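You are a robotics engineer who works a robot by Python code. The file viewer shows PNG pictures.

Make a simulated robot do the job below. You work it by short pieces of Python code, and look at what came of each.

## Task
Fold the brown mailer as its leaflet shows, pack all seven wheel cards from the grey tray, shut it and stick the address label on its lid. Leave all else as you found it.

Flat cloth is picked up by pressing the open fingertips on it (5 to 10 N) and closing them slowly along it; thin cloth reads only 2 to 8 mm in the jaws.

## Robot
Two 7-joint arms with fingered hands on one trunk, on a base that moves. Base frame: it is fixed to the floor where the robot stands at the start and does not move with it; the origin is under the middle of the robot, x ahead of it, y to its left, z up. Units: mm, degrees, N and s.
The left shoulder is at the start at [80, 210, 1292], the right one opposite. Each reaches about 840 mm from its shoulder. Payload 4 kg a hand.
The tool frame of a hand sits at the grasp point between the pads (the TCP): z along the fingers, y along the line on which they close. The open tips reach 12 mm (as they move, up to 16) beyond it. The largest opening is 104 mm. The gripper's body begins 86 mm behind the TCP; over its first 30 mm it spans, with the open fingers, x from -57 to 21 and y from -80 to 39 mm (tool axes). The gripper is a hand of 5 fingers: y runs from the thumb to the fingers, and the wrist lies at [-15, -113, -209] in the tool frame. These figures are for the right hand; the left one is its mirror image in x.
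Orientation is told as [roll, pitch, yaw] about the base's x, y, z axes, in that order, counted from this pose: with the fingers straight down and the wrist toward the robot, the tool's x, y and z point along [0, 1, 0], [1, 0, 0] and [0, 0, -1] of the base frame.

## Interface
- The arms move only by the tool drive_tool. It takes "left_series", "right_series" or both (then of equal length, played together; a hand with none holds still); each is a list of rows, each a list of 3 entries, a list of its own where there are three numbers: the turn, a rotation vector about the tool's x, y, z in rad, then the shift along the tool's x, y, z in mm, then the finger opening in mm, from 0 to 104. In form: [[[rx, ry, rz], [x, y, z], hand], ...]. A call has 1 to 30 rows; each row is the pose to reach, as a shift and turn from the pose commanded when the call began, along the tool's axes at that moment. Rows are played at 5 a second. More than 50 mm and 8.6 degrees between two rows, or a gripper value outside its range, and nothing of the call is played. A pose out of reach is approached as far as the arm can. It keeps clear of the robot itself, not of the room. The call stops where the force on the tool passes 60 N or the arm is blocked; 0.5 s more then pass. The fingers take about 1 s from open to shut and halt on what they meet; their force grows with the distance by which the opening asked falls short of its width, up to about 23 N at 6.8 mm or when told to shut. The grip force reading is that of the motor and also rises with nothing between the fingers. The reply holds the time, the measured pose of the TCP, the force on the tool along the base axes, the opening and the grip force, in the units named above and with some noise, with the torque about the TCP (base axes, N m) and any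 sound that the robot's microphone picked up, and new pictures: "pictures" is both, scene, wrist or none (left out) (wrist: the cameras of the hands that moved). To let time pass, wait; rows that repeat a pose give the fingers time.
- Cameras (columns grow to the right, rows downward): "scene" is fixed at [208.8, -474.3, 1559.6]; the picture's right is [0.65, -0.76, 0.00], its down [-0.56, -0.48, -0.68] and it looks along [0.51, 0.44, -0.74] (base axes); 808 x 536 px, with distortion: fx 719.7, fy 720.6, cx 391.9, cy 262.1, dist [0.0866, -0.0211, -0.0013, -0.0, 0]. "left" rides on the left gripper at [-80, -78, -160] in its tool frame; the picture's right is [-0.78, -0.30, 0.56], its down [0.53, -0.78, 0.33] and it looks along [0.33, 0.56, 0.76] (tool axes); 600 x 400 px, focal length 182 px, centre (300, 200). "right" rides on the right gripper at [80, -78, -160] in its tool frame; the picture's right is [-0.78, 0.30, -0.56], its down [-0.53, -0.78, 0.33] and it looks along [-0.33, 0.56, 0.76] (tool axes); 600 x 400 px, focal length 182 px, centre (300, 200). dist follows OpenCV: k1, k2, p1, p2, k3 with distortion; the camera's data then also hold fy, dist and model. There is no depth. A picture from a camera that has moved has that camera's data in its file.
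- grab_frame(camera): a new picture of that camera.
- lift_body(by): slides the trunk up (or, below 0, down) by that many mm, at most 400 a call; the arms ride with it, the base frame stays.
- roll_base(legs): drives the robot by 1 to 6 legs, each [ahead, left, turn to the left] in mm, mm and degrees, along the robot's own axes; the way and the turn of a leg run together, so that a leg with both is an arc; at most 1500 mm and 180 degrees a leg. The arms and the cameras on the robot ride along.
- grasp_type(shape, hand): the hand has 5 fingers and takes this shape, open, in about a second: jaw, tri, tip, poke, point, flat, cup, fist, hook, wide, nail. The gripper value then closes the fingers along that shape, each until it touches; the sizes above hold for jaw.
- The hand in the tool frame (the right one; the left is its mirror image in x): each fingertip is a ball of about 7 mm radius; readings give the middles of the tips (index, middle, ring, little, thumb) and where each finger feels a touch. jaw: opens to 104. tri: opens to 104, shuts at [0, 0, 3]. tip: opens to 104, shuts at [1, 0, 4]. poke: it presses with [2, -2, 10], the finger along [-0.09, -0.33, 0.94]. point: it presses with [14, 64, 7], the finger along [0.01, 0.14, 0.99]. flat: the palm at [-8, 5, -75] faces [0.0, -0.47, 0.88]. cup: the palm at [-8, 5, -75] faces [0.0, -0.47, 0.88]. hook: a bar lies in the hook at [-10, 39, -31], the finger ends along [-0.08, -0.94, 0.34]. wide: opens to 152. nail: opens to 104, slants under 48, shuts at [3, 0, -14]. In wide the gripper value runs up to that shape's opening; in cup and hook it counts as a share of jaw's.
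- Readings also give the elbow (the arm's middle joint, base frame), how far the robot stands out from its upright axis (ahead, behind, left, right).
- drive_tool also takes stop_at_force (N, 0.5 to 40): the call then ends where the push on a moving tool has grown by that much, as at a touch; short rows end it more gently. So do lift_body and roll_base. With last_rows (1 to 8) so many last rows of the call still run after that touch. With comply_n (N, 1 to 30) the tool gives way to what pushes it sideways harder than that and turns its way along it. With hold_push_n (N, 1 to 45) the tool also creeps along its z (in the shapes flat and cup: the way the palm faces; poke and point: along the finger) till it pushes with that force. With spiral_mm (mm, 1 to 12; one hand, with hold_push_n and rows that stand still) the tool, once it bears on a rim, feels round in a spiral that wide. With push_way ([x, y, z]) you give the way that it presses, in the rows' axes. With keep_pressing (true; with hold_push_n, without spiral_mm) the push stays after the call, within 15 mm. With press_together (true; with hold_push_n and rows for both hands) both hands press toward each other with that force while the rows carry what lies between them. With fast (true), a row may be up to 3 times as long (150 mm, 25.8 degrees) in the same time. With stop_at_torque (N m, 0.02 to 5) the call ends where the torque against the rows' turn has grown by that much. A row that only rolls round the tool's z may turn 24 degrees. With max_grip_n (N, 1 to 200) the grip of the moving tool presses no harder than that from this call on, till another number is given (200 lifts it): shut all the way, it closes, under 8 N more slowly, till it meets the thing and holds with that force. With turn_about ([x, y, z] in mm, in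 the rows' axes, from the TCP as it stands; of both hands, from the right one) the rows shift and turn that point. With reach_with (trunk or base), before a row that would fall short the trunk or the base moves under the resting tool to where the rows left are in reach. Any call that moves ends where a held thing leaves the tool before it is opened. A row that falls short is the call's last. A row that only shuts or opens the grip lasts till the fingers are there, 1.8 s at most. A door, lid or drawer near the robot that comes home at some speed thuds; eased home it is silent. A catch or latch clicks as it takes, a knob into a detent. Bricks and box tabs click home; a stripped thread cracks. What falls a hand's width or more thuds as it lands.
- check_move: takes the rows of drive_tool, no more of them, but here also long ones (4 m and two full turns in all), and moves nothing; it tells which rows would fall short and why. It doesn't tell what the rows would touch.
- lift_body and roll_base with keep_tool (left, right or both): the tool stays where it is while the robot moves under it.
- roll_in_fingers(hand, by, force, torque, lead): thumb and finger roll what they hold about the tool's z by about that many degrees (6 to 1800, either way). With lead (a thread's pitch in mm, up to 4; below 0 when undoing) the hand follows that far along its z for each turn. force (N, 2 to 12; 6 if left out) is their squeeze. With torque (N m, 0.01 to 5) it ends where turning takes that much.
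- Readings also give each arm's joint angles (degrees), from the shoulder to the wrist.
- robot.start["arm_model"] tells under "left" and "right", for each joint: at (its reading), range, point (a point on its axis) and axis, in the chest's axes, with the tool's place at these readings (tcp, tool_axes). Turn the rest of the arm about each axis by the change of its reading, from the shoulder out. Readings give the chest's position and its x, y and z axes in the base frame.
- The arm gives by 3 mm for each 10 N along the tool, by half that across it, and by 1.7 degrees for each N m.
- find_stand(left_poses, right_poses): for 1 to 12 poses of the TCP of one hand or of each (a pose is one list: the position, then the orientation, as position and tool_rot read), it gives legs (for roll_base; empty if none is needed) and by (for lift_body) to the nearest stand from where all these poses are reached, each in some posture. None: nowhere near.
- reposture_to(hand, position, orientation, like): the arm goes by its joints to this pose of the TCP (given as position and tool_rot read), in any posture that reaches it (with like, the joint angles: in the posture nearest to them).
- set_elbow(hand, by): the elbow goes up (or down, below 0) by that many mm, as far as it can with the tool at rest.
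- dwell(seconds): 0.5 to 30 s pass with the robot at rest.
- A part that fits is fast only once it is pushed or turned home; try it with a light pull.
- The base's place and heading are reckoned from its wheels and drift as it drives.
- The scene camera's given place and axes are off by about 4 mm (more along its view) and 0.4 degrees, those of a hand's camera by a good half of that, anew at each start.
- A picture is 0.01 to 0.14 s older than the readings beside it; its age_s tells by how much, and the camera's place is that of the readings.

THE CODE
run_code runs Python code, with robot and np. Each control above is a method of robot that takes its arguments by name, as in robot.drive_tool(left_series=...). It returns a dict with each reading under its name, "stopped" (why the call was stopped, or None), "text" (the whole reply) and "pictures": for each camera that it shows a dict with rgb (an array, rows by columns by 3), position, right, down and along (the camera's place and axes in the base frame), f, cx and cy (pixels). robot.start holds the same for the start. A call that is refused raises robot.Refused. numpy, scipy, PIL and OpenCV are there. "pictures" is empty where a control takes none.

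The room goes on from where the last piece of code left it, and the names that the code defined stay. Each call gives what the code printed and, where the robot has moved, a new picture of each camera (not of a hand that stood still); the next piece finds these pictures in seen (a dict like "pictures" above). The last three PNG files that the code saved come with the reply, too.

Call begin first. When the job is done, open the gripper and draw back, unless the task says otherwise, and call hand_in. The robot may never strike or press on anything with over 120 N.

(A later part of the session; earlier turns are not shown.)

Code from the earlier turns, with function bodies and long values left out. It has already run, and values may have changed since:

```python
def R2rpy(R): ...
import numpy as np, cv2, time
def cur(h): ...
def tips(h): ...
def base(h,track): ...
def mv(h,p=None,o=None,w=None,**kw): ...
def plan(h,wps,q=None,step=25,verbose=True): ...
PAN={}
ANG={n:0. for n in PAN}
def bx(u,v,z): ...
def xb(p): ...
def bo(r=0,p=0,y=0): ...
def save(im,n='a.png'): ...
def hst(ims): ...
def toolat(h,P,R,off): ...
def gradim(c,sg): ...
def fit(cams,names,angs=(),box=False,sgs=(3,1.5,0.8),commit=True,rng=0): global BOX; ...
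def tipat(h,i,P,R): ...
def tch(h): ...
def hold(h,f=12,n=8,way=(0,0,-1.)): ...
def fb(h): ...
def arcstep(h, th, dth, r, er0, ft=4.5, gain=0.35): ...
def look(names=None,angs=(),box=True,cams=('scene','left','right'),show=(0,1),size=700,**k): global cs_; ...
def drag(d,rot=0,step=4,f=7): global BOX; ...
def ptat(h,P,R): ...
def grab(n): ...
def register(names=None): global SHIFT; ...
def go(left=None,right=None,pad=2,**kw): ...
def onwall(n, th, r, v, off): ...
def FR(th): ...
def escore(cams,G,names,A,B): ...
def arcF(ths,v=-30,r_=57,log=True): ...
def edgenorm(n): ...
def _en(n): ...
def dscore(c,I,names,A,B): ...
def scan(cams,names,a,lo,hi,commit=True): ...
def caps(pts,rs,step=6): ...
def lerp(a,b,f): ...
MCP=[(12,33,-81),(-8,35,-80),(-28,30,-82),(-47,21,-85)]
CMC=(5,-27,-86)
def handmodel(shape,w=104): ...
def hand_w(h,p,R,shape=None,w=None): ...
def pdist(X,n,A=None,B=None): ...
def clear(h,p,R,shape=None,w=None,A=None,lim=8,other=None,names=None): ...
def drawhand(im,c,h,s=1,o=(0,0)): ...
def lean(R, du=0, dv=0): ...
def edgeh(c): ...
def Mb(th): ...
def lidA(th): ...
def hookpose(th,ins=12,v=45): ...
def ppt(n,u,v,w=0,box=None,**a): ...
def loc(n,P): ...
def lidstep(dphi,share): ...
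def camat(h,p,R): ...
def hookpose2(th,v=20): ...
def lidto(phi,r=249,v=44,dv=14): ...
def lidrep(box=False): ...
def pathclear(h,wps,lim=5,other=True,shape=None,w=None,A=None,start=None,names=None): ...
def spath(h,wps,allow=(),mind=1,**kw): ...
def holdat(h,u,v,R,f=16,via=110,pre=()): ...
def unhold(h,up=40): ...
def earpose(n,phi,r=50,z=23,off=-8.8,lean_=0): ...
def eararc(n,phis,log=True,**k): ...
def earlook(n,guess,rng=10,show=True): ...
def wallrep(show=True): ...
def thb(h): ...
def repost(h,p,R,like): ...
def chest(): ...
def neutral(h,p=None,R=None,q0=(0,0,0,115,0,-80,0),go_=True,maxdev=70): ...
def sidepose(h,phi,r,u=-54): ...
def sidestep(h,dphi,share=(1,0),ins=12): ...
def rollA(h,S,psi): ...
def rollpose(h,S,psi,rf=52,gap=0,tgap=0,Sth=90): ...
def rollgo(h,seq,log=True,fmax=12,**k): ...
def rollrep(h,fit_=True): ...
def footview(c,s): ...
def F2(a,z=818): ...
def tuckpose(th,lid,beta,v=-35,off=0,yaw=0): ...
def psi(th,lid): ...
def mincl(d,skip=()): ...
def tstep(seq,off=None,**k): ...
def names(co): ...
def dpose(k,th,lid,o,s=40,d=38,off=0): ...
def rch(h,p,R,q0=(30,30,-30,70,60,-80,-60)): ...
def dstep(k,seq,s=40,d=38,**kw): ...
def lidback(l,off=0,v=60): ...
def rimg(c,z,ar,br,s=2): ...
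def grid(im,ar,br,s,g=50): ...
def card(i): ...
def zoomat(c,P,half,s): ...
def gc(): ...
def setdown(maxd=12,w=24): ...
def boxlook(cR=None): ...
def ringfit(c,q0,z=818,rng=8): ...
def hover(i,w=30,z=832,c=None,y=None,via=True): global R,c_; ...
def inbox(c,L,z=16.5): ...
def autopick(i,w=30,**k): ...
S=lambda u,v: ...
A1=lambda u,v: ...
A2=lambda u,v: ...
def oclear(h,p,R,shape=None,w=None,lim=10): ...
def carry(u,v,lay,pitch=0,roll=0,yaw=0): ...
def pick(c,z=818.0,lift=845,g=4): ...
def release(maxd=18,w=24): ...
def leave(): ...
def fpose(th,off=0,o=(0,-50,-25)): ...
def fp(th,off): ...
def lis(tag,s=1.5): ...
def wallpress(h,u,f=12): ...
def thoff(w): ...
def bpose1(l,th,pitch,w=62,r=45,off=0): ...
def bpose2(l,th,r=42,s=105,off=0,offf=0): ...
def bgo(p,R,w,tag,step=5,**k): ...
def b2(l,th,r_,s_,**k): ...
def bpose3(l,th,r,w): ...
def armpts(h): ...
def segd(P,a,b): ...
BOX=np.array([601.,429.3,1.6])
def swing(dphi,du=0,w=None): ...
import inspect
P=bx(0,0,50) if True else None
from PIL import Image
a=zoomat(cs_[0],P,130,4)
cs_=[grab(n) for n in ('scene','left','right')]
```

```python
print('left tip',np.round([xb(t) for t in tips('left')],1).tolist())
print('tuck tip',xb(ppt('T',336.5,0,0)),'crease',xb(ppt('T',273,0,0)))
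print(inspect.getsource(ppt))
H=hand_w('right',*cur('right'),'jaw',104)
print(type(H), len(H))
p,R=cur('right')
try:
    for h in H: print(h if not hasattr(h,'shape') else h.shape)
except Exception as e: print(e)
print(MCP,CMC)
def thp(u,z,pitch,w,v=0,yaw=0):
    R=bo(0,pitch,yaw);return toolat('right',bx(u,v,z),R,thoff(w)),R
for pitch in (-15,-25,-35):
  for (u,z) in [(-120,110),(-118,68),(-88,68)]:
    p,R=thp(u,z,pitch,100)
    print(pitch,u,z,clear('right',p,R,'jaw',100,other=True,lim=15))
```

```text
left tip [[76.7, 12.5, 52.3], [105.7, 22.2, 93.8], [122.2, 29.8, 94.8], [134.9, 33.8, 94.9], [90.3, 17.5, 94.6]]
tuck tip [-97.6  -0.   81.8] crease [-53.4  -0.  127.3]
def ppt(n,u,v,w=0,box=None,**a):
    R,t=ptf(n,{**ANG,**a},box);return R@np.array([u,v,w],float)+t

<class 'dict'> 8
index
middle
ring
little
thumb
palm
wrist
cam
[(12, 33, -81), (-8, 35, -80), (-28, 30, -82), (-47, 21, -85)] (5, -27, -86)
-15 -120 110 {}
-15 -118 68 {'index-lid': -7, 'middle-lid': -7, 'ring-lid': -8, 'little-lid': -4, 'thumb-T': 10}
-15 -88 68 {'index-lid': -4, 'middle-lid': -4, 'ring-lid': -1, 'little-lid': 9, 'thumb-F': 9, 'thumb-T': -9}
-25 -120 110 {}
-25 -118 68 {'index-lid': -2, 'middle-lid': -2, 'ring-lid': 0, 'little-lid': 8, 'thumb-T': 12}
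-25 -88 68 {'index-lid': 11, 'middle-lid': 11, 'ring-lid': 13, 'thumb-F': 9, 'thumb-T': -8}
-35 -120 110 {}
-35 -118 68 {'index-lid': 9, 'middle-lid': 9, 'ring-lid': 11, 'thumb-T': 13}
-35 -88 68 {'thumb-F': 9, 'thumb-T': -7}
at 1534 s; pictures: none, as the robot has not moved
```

```python
VB=0
p0,R0_=cur('right')
W=[thp(-80,165,-33,100),thp(-120,130,-38,100),thp(-114,72,-38,100)]
print(pathclear('right',W,shape='jaw',w=100,lim=10))
print(plan('right',W,verbose=False))
pa,Ra=thp(-70,165,-30,48.5)
print(pathclear('right',[(pa,Ra)],lim=10), clear('right',pa,Ra,'jaw',100,other=True,lim=15))
H=hand_w('right',*W[-1],'jaw',100);print(H['thumb'] if not isinstance(H['thumb'],tuple) else [np.round([xb(q) for q in H['thumb'][0]],0)])
for l in (60,50,40,33):
    e=xb(ppt('T',336.5,0,0,lid=l,T=69));p,R=thp(e[0]-2,e[2]-11,-38,100);print(l,e,clear('right',p,R,'jaw',100,A={'lid':l,'T':69},other=True,lim=12),plan('right',W+[(p,R)],verbose=False))
```

```text
{'thumb-T': 7}
True
{} {}
[[487.5 420.9 872.6   8. ]
 [484.5 420.7 879.5   8.2]
 [481.5 420.5 886.4   8.3]
 [478.4 420.3 893.4   8.5]
 [475.5 420.4 899.4   9. ]
 [472.5 420.6 905.5   9.5]
 [469.6 420.8 911.6  10. ]
 [466.6 421.  917.7  10.5]
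 [463.7 421.2 923.7  11. ]
 [462.5 421.6 929.9  12. ]
 [461.4 422.  936.   13. ]
 [460.2 422.4 942.1  14. ]
 [459.  422.8 948.2  15. ]
 [457.9 423.2 954.3  16. ]
 [456.7 423.7 960.5  17. ]]
60 [-97.5  -0.   96.7] {'thumb-T': -4} True
50 [-90.3  -0.  125.2] {'thumb-T': -4} True
40 [-78.3  -0.  152.1] {'thumb-T': -4} True
33 [-67.2  -0.  169.5] {'thumb-T': -4} True
at 1534 s; pictures: none, as the robot has not moved
```

```python
mv('right',pa,Ra,48.5,step=8,ang=3,quiet=True,track=True)
mv('right',pa,Ra,100,quiet=True,track=True)
PT=-45
W=[thp(-85,165,-36,100),thp(-122,130,PT,100),thp(-114,72,PT,100)]
spath('right',W,step=12,ang=4,quiet=True,track=True,stop_at_force=8)
print(np.round([xb(t) for t in tips('right')],1).tolist(),tch('right'),fb('right'))
for u in (-108,-103,-99):
    p,R=thp(u,72,PT,100);bgo(p,R,100,u,step=3)
    print(np.round(xb(tips('right')[4]),1))
look(['lid','T','Sr','Dr','F','Rl','Rr'],angs=('lid','T'),box=False,rng=3,show=(0,1,2),size=640)
```

```text
[[-30.4, 4.4, 150.9], [-29.3, -13.0, 150.2], [-31.9, -30.0, 153.9], [-45.2, -44.6, 165.6], [-112.5, -2.1, 71.0]] {} [-0.5 -0.3 -0.4]
-108 F [-0.3 -0.4 -1. ] {} w 97.4 L [ 1.1  0.1 -0.1] {}
[-105.4   -1.3   72.4]
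-103 F [-0.4 -0.3 -0.2] {} w 100.7 L [ 0.3 -1.1 -0.3] {}
[-100.5   -2.    73.9]
-99 F [-0.3  0.8 -0.3] {4: [-94.6, -1.1, 83.0]} w 101.3 L [ 0.6 -0.2 -0.3] {}
[-98.6  -1.3  73.8]
fit {'lid': 63.3, 'T': 71.5} BOX [600.5 429.    4.1] score 0.44
at 1550 s; pictures: scene, right, a.png
```

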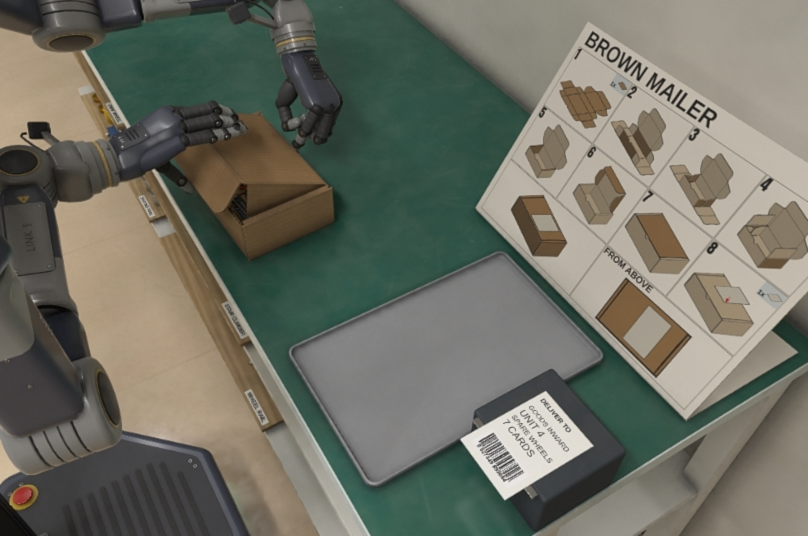

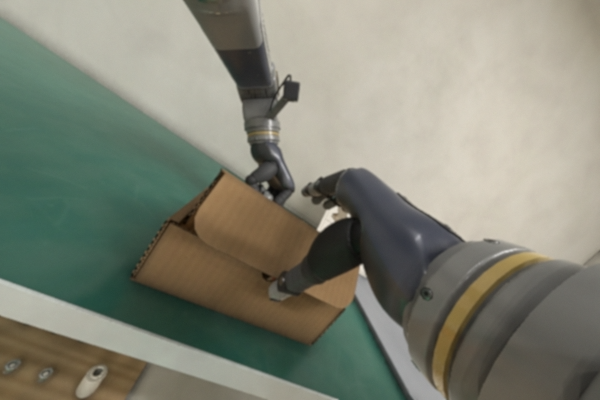

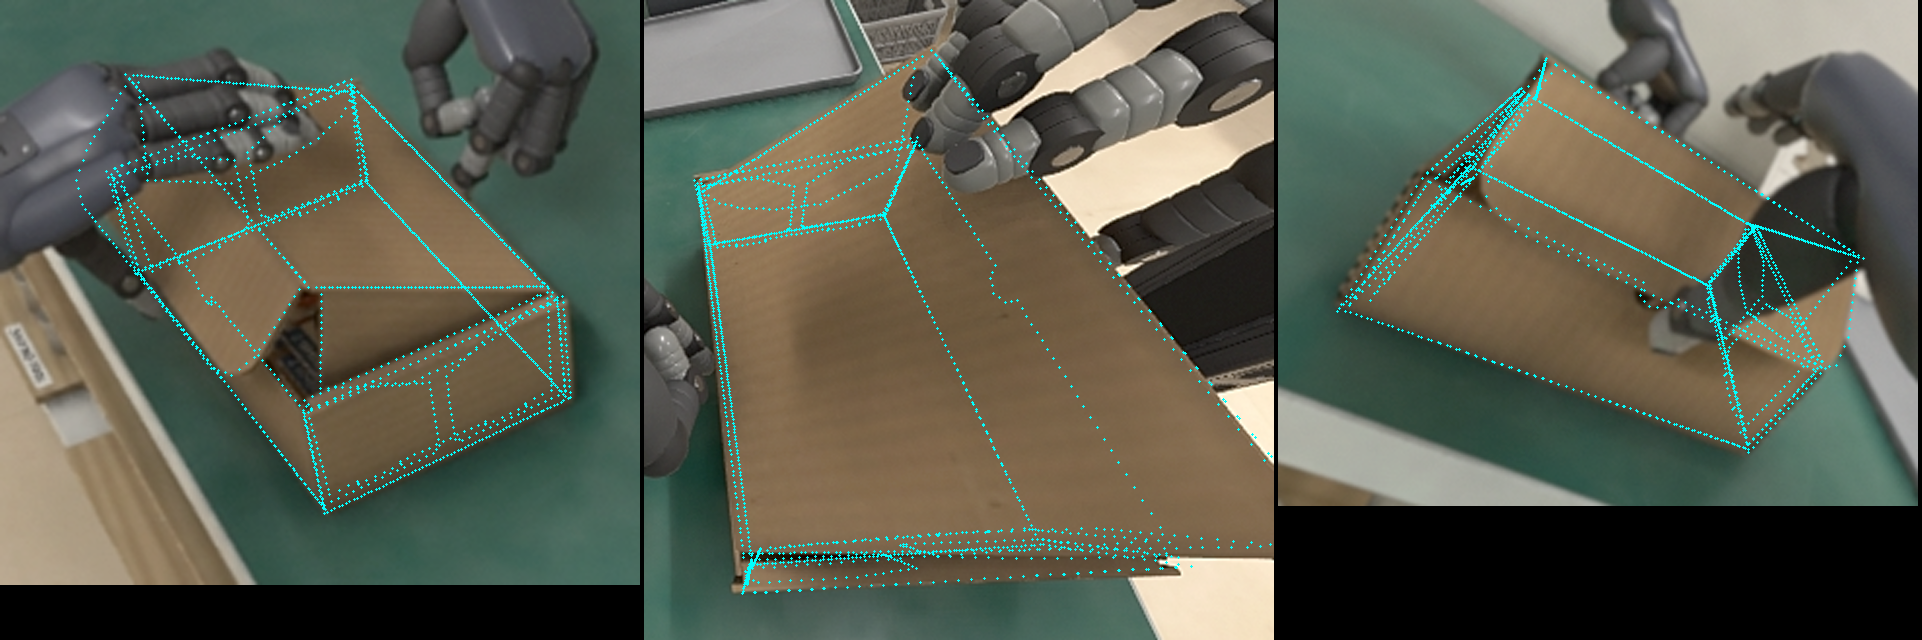

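```python
def lift_to(l,T=73):
    e=xb(ppt('T',336.5,0,0,lid=l,T=T));p,R=thp(e[0]-3,e[2]-9,PT,100)
    d=clear('right',p,R,'jaw',100,A={'lid':l,'T':T},other=True,lim=6)
    bgo(p,R,100,(l,np.round(e,1).tolist(),d),step=4)
for l in (59,54,49): lift_to(l)
ANG['lid']=49;ANG['T']=73
look(['lid','T','Sr','Dr','F','Rl','Rr'],angs=('lid','T'),box=True,rng=3,show=(0,1,2),size=640)
```

```text
(59, [-94.2, -0.0, 96.2], {'thumb-T': -3}) F [-1.3 -0.6 -0.5] {} w 95.9 L [ 0.3 -0.2  0.3] {}
(54, [-91.2, -0.0, 110.4], {'thumb-T': -3}) F [-0.8  0.4  0.1] {} w 95.9 L [-0.8  0.3  0. ] {}
(49, [-87.1, -0.0, 124.2], {'thumb-T': -3}) F [-0.7  0.5 -0.9] {4: [-81.8, -2.0, 125.1]} w 93.0 L [ 0.9 -0.1 -0.1] {}
fit {'lid': 47.6, 'T': 75.2} BOX [603.3 428.8   3.1] score 0.56
at 1554 s; pictures: scene, right, a.png
```

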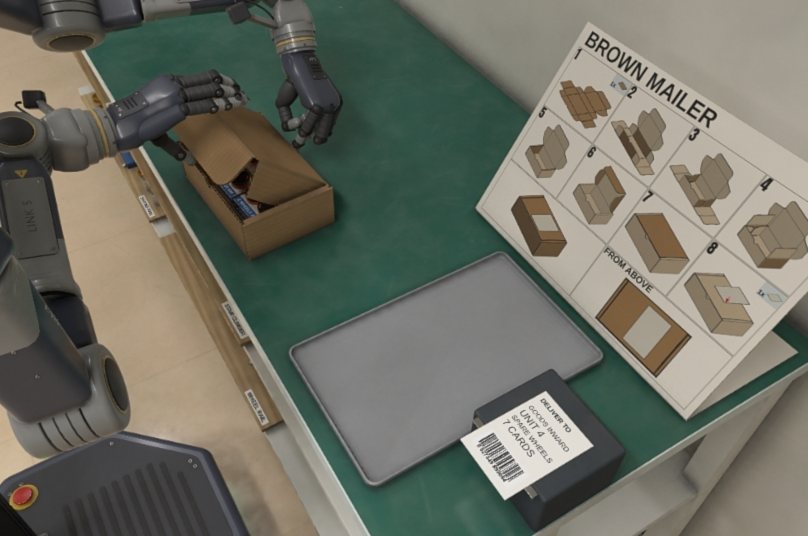

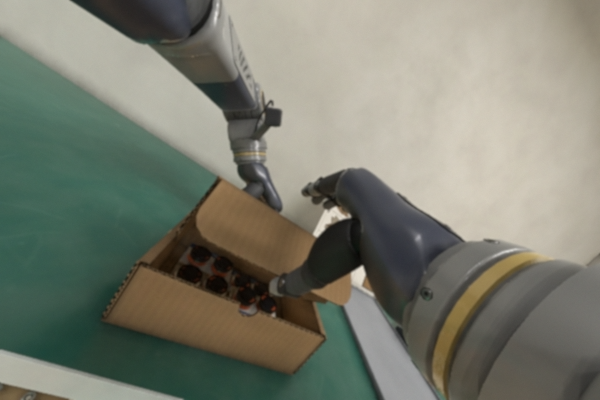

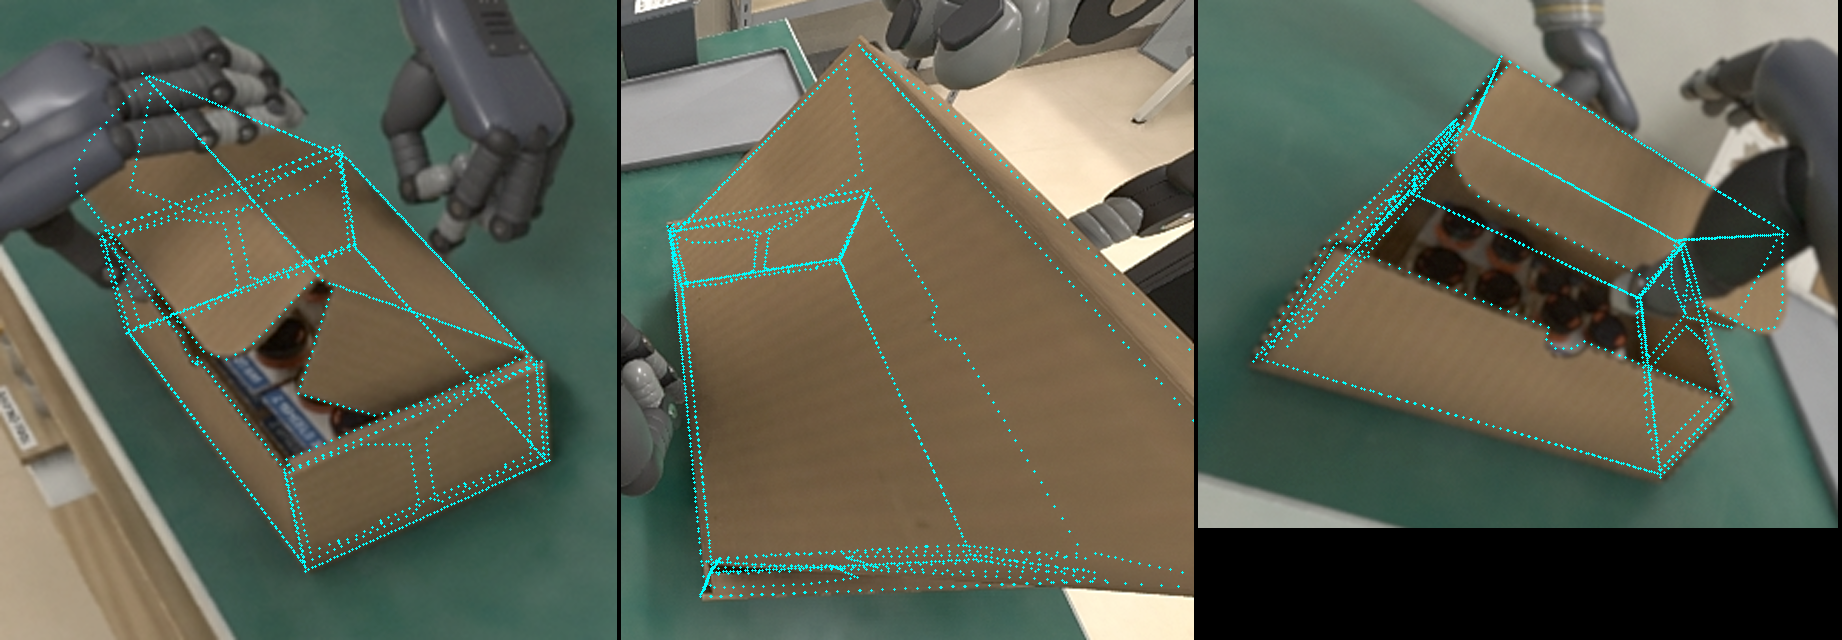

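```python
for l in (43,37,31,25): lift_to(l,T=73)
ANG['lid']=24;ANG['T']=73
look(['lid','T','Sr','Dr','F','Rl','Rr'],angs=('lid','T'),box=True,rng=3,show=(0,1,2),size=640)
```

```text
(43, [-80.6, 0.0, 140.2], {'thumb-T': -3}) F [-1.7 -0.3  0.2] {4: [-75.2, -0.6, 141.2]} w 92.6 L [ 0.6  0.3 -0.2] {0: [68.2, 15.1, 52.1]}
(37, [-72.4, 0.0, 155.5], {'thumb-T': -3}) F [-1.2 -0.1 -0.2] {4: [-66.3, -0.2, 158.2]} w 92.3 L [ 1.3 -0.3 -1.1] {0: [67.0, 16.1, 53.1]}
(31, [-62.7, 0.0, 169.8], {'thumb-T': -3}) F [-0.  -0.3 -0.5] {4: [-58.5, -0.8, 171.9]} w 91.1 L [-0.2 -0.7 -0.5] {0: [66.3, 20.9, 56.6]}
(25, [-51.5, 0.0, 183.1], {'thumb-T': -3}) F [-0.8  0.8 -1.2] {4: [-47.5, -1.5, 184.2]} w 91.2 L [ 0.1 -0.4  0.5] {0: [65.7, 20.9, 56.8]}
fit {'lid': 26.3, 'T': 65.9} BOX [608.6 432.2   4.7] score 0.49
at 1563 s; pictures: scene, right, a.png
```

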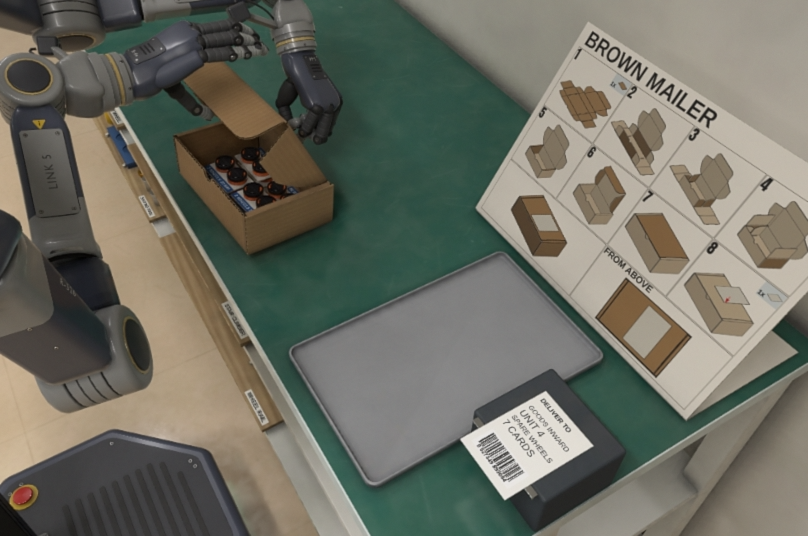

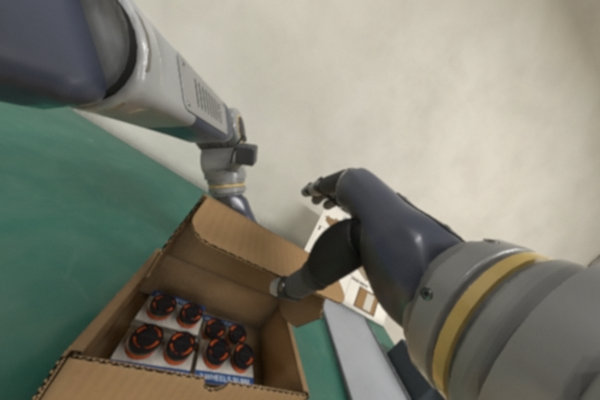

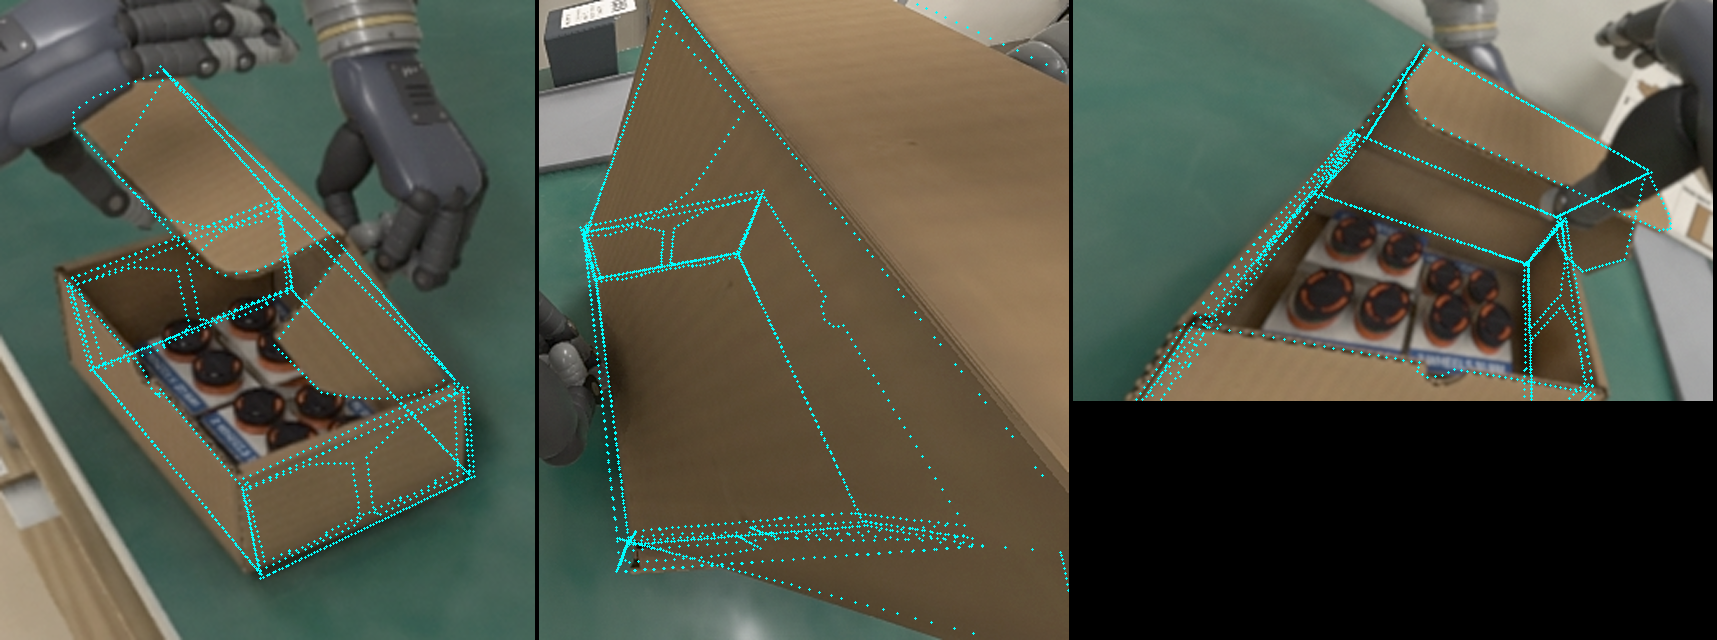

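```python
BOX[:]=[603.3,428.8,3.1]
for l in (31,37,43,49): lift_to(l,T=68)
ANG['lid']=46;ANG['T']=68
look(['lid','T','Sr','Dr','F','Rl','Rr'],angs=('lid','T'),box=True,rng=3,show=(0,1,2),size=640)
```

```text
(31, [-63.8, 0.0, 175.2], {'thumb-T': -3}) F [-0.7 -0.2 -0.5] {4: [-57.5, -0.5, 177.5]} w 93.2 L [ 0.2 -0.5  0.5] {}
(37, [-74.1, 0.0, 160.8], {'thumb-T': -3}) F [-0.7  0.3  0.1] {} w 100.5 L [ 0.5 -0.6  0.6] {}
(43, [-82.8, 0.0, 145.3], {'thumb-T': -3}) F [-0.  -0.7  0.8] {} w 99.9 L [-0.2  0.3 -0.4] {}
(49, [-89.9, 0.0, 129.0], {'thumb-T': -3}) F [ 0.  -0.8  0. ] {} w 99.9 L [ 0.3  0.2 -0.5] {}
fit {'lid': 40.4, 'T': 71.4} BOX [602.3 431.5   4.1] score 0.55
at 1571 s; pictures: scene, right, a.png
```

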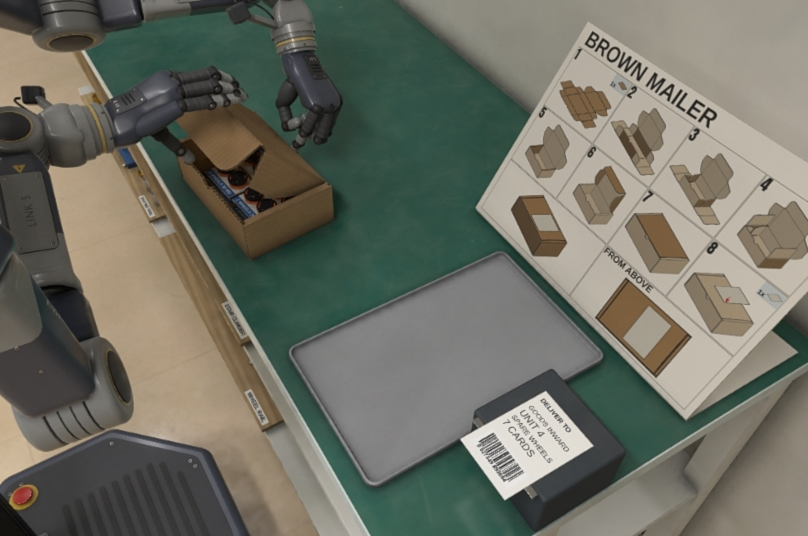

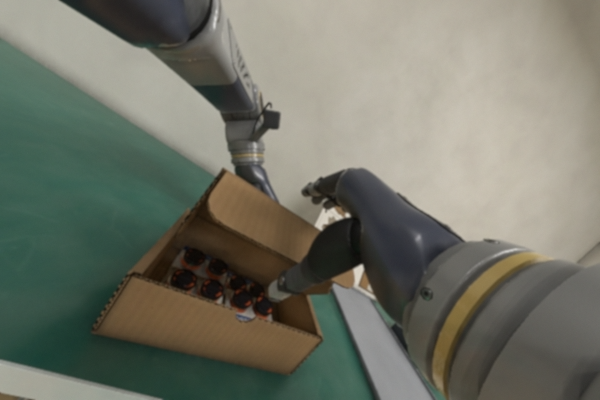

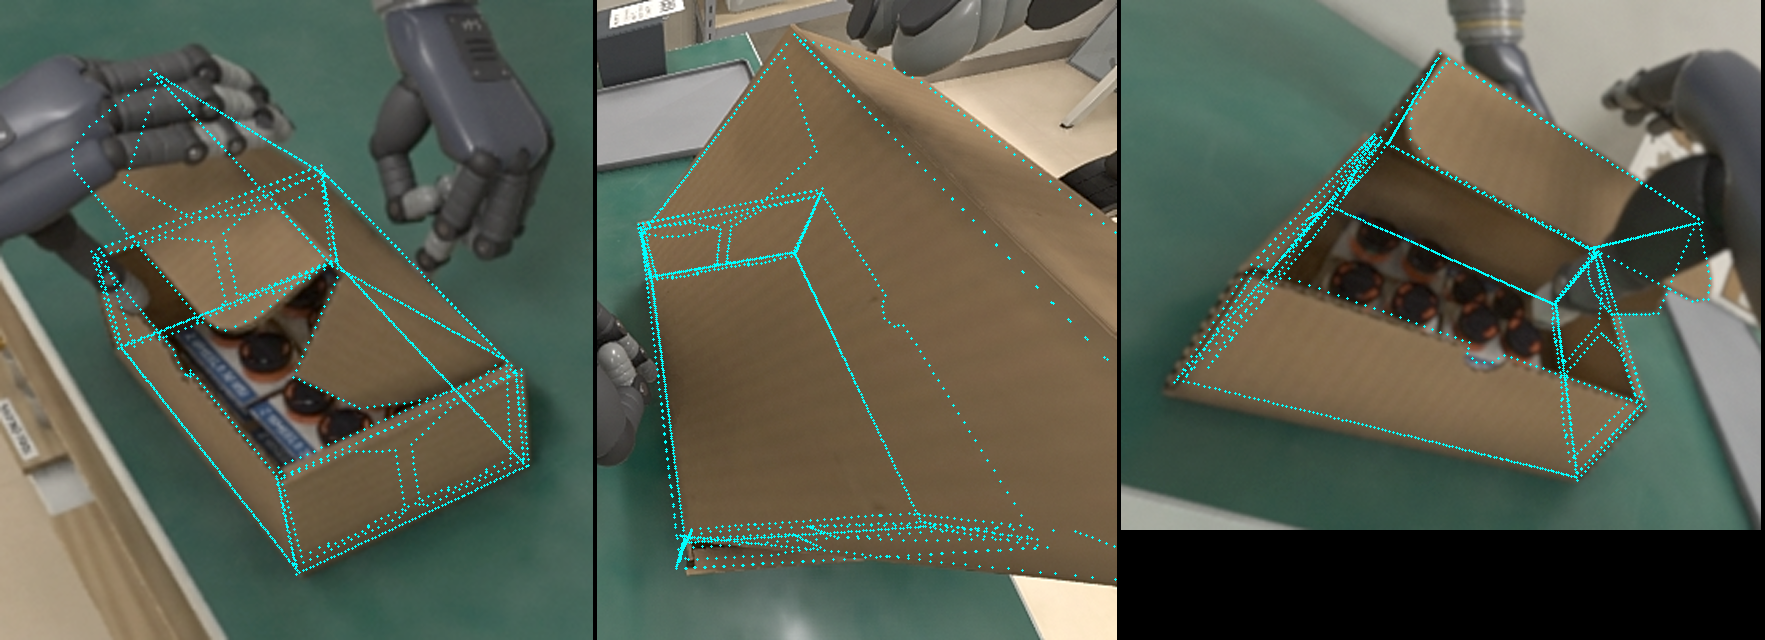

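```python
BOX[:]=[600.5,430.5,4.0]
lt=xb(tips('left')[0]);print('backstop',lt)
VB=float(np.round(lt[1]));print(VB)
W=[thp(-112,122,-45,100,v=3),thp(-108,170,-40,100,v=VB)]
spath('right',W,step=10,ang=4,quiet=True,track=True,stop_at_force=8)
WW=48.6
p,R=thp(-90,182,-35,WW,v=VB)
print(clear('right',*W[-1],'jaw',WW,other=True,lim=15),clear('right',p,R,'jaw',WW,other=True,lim=15))
seq=[(40.4,71.4,48,-33,4),(45,72,48,-33,-1),(49,74,48,-33,-1),(51,81,48,-33,-1),(52,90,47,-33,-1.5),(53,100,46,-32,-1.5),(54,108,45,-31,-1.5)]
for l,T,r,pt,off in seq:
    p_,R_,_=bpose1(l,T,pt,WW,r,off);print(l,T,clear('right',p_,R_,'jaw',WW,A={'lid':l,'T':T},other=True,lim=10))
for l,T,r in [(54,108,45),(60,108,45),(66,108,43),(70,106,36),(74,103,27),(78,100,19)]:
    p_,R_,s=bpose3(l,T,r,WW);print(l,T,r,'s',round(s),'pitch',np.round(R2rpy(R_),1),'thumb',np.round(xb(p_+R_@thoff(WW)),1),clear('right',p_,R_,'jaw',WW,A={'lid':l,'T':T},other=True,lim=10))
```

```text
backstop [76.1 11.9 53. ]
12.0
{} {}
40.4 71.4 {'thumb-T': 4}
45 72 {'thumb-T': -1}
49 74 {'index-lid': 9, 'index-T': 9, 'middle-lid': 9, 'middle-T': 9, 'ring-lid': 10, 'ring-T': 10, 'thumb-T': -1}
51 81 {'index-lid': 5, 'index-T': 6, 'middle-lid': 5, 'middle-T': 6, 'ring-lid': 6, 'ring-T': 6, 'thumb-T': -1}
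52 90 {'index-lid': 4, 'middle-lid': 4, 'ring-lid': 5, 'ring-T': 9, 'little-lid': 10, 'little-T': 10, 'thumb-T': -2}
53 100 {'index-lid': 4, 'middle-lid': 4, 'ring-lid': 5, 'little-lid': 9, 'thumb-T': -2}
54 108 {'index-lid': 4, 'middle-lid': 4, 'ring-lid': 5, 'thumb-T': -2}
54 108 45 s 94 pitch [  0.  -21.8   4. ] thumb [-61.9  12.  108.4] {'index-lid': -1, 'middle-lid': -1, 'ring-lid': 1, 'little-lid': 8, 'thumb-T': -2}
60 108 45 s 94 pitch [  0.  -27.8   4. ] thumb [-65.2  12.   94.5] {'index-lid': -1, 'middle-lid': -1, 'ring-lid': 1, 'little-lid': 8, 'thumb-T': -2}
66 108 43 s 91 pitch [  0.  -30.9   4. ] thumb [-66.9  12.   82.3] {'index-lid': -1, 'middle-lid': -1, 'ring-lid': 1, 'little-lid': 9, 'thumb-F': 3, 'thumb-T': -2}
70 106 36 s 87 pitch [  0.  -25.9   4. ] thumb [-68.4  12.   80.1] {'index-lid': -1, 'middle-lid': -1, 'ring-lid': 1, 'thumb-F': 1, 'thumb-T': -2}
74 103 27 s 84 pitch [  0.  -19.8   4. ] thumb [-70.3  12.   79.9] {'index-lid': -1, 'middle-lid': -1, 'ring-lid': 2, 'thumb-F': 1, 'thumb-lid': 6, 'thumb-T': -2}
78 100 19 s 83 pitch [ -0.  -15.5   4. ] thumb [-71.8  12.   78.6] {'index-lid': -1, 'middle-lid': -1, 'ring-lid': 2, 'thumb-F': -1, 'thumb-lid': 2, 'thumb-T': -2}
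at 1575 s; pictures: scene, right
```

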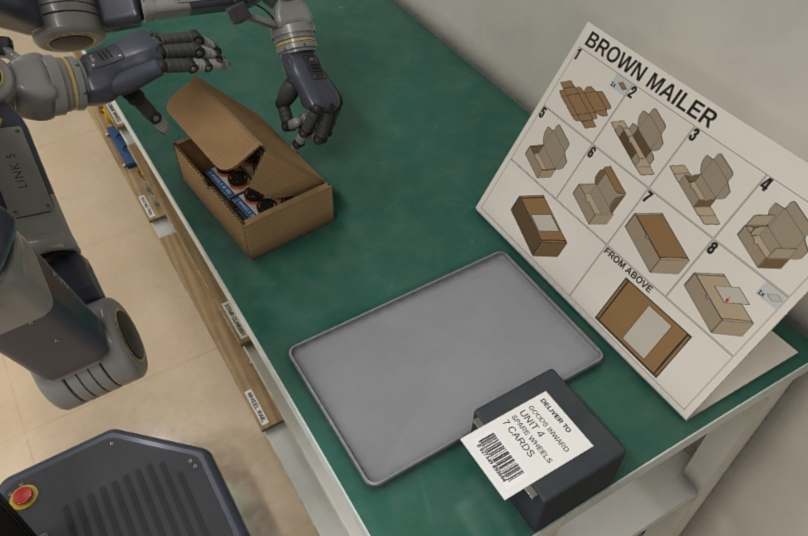

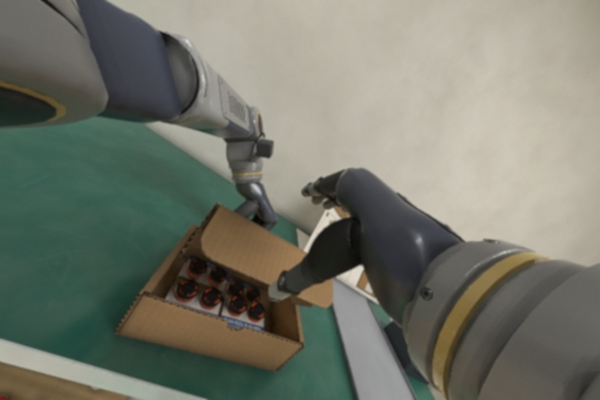

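```python
p,R=base('right',True)
mv('right',p,R,WW,quiet=True,track=True)
p_,R_,_=bpose1(40.4,71.4,-33,WW,48,14)
print(xb(tips('right')[4]))
spath('right',[thp(-95,180,-35,WW,v=VB),(p_,R_)],step=8,ang=3,quiet=True,track=True,stop_at_force=8)
for l,T,r,pt,off in seq[:4]:
    p_,R_,_=bpose1(l,T,pt,WW,r,off);bgo(p_,R_,WW,(l,T),step=4)
ANG['lid']=51;ANG['T']=81
look(['lid','T','Sr','Dr','F','Rl','Rr'],angs=('lid','T'),box=False,rng=3,show=(0,1,2),size=640)
```

```text
[-85.1  10.7 189.1]
(40.4, 71.4) F [ 0.1 -1.1 -0.5] {} w 48.7 L [-0.  -0.2  0.4] {}
(45, 72) F [-0.8  0.2  0.6] {4: [-69.7, 15.9, 142.4]} w 48.6 L [-0.7  1.4 -0.2] {}
(49, 74) F [-0.4  0.3 -0.9] {4: [-74.9, 16.0, 131.3]} w 49.0 L [-0.4  0.1 -0.1] {}
(51, 81) F [-1.6  0.   1.2] {4: [-73.6, 12.9, 120.2]} w 49.3 L [-1.1 -0.5  0.5] {}
fit {'lid': 52.0, 'T': 77.7} BOX [600.5 430.5   4. ] score 0.52
at 1584 s; pictures: scene, right, a.png
```

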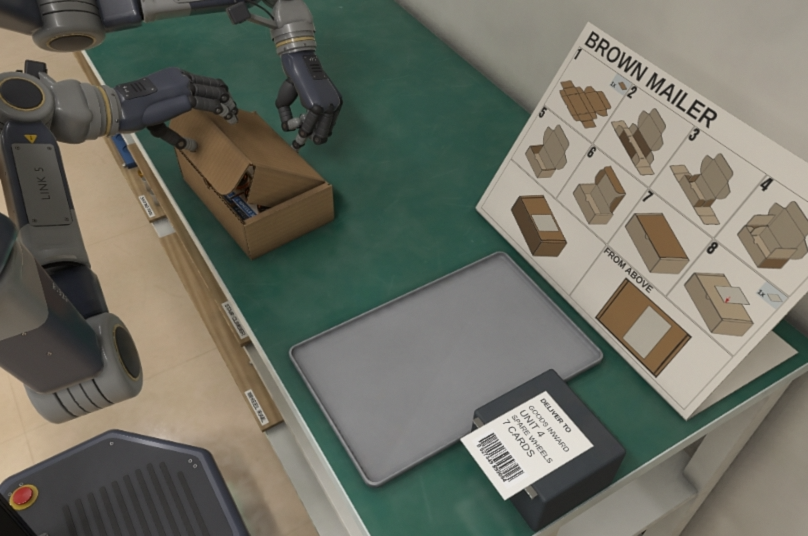

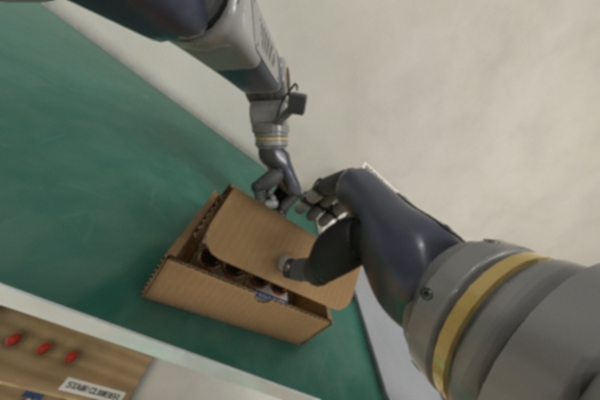

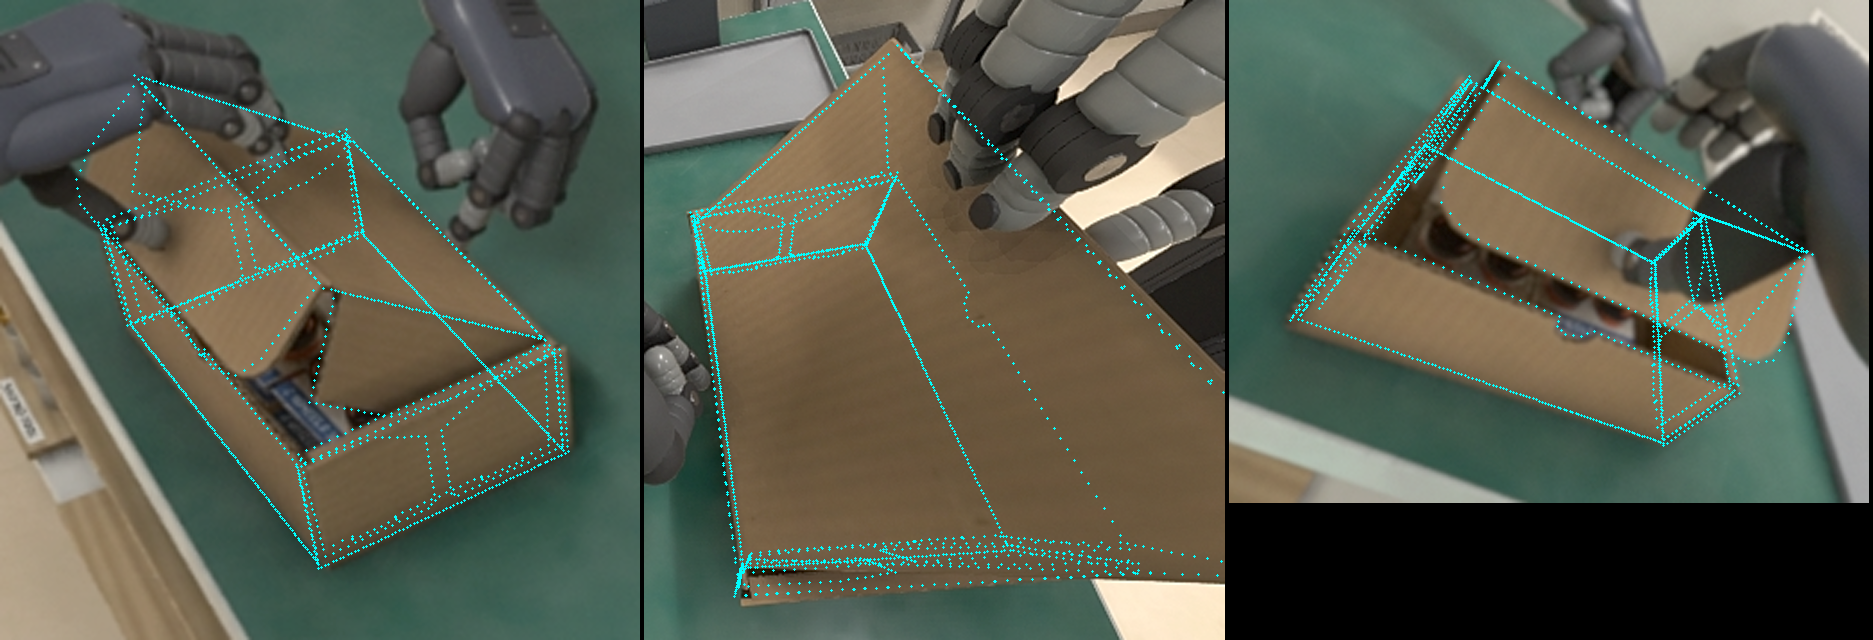

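```python
for l,T,r,pt,off in [(51.5,90,47,-33,-1.5),(52,100,46,-31,-1.5),(53,109,45,-29,-1.5)]:
    p_,R_,_=bpose1(l,T,pt,WW,r,off);bgo(p_,R_,WW,(l,T),step=4)
print(np.round([xb(t) for t in tips('right')],1).tolist(),xb(tips('left')[0]))
ANG['lid']=54;ANG['T']=106
look(['lid','T','Sr','Dr','F','Rl','Rr'],angs=('lid','T'),box=True,rng=3,show=(0,1,2),size=640)
print('tuck tip',xb(ppt('T',336.5,0,0)),'crease',xb(ppt('T',273,0,0)))
```

```text
(51.5, 90) F [-0.5 -0.1  0.6] {4: [-65.0, 11.9, 114.4]} w 49.3 L [ 0.1  0.4 -0.1] {0: [70.1, 10.5, 51.8]}
(52, 100) F [-0.9  0.1  0.2] {4: [-58.6, 10.2, 113.6]} w 48.8 L [ 0.6 -0.5 -0.9] {0: [70.7, 11.5, 52.2]}
(53, 109) F [-2.8  0.3  1.2] {4: [-55.5, 9.9, 108.7]} w 48.9 L [2.3 1.3 0. ] {0: [71.6, 10.7, 52.0]}
[[-3.7, 15.4, 139.9], [-3.2, -1.5, 140.3], [-5.7, -18.2, 143.7], [-10.0, -33.2, 154.7], [-60.2, 9.6, 110.6]] [77.1 10.2 52.5]
fit {'lid': 55.6, 'T': 104.1} BOX [604.8 431.3   5.2] score 0.57
tuck tip [-64.6  -0.   86.1] crease [-42.9  -0.  145.8]
at 1588 s; pictures: scene, right, a.png
```

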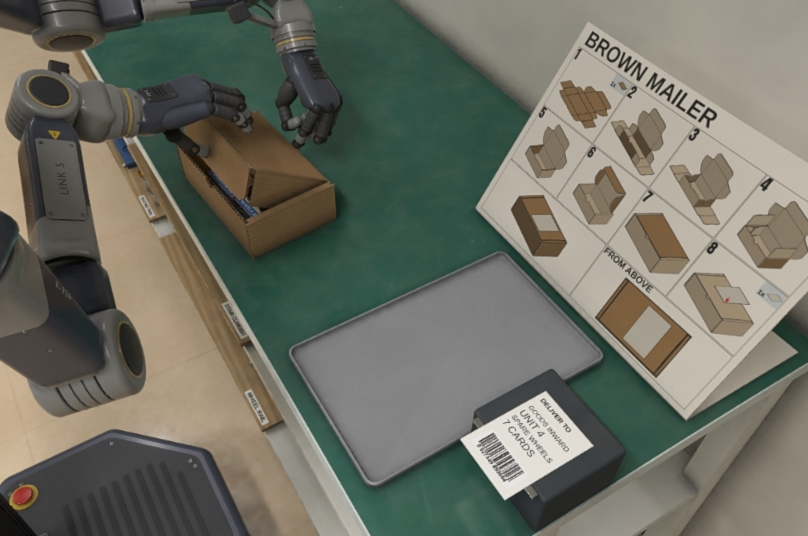

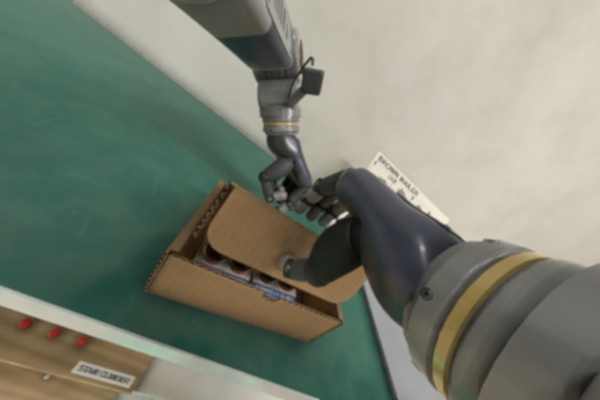

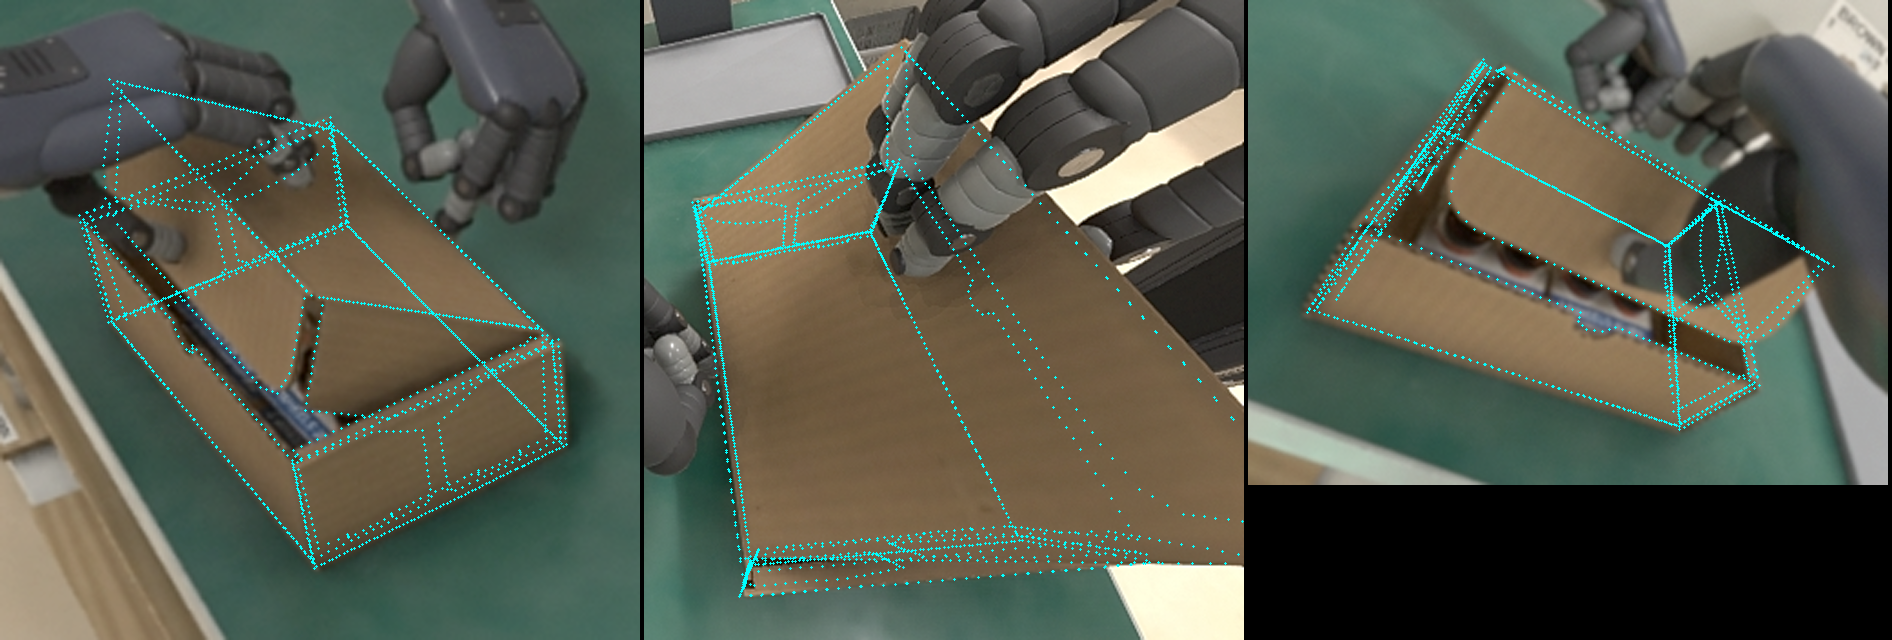

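```python
BOX[:]=[604.0,431.0,5.0];VB=10
print(np.round([xb(t) for t in tips('right')],1).tolist())
for l,T,r in [(55.5,109,44),(59,109,44),(62,109,44)]:
    p_,R_,s=bpose3(l,T,r,WW);bgo(p_,R_,WW,(l,T,r),step=3)
    print('    ',np.round([xb(t) for t in tips('right')[[0,1,4]]],1).tolist())
ANG['lid']=62;ANG['T']=108
look(['lid','T','Sr','Dr','F','Rl','Rr'],angs=('lid','T'),box=True,rng=3,show=(0,1,2),size=640)
print('tuck tip',xb(ppt('T',336.5,0,0)),'crease',xb(ppt('T',273,0,0)))
```

```text
[[-7.0, 15.3, 139.9], [-6.7, -1.6, 140.3], [-9.5, -18.2, 143.7], [-14.1, -33.2, 154.7], [-63.5, 10.5, 110.6]]
(55.5, 109, 44) F [-2.4  1.4  1.6] {4: [-55.8, 9.7, 104.8]} w 49.4 L [ 3.1 -0.8  0.3] {0: [66.3, 9.3, 53.0]}
     [[-1.3, 15.4, 129.1], [-0.6, -1.5, 129.3], [-61.7, 9.4, 106.4]]
(59, 109, 44) F [-3.4  1.2  1.7] {4: [-57.0, 7.3, 97.5]} w 48.8 L [ 3.1  1.  -0.2] {0: [65.9, 8.1, 52.7]}
     [[-4.3, 14.9, 124.0], [-3.6, -2.0, 124.3], [-62.8, 7.3, 98.8]]
(62, 109, 44) F [-3.4  0.8  0.7] {4: [-57.2, 8.2, 93.7]} w 48.6 L [ 3.2 -0.3  0.5] {0: [66.5, 9.6, 53.0]}
     [[-6.1, 14.6, 122.0], [-5.5, -2.3, 122.4], [-62.9, 8.2, 92.7]]
fit {'lid': 65.0, 'T': 111.0} BOX [605.  431.4   6.4] score 0.53
tuck tip [-57.8  -0.   63. ] crease [-53.8  -0.  126.4]
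at 1592 s; pictures: scene, right, a.png
```

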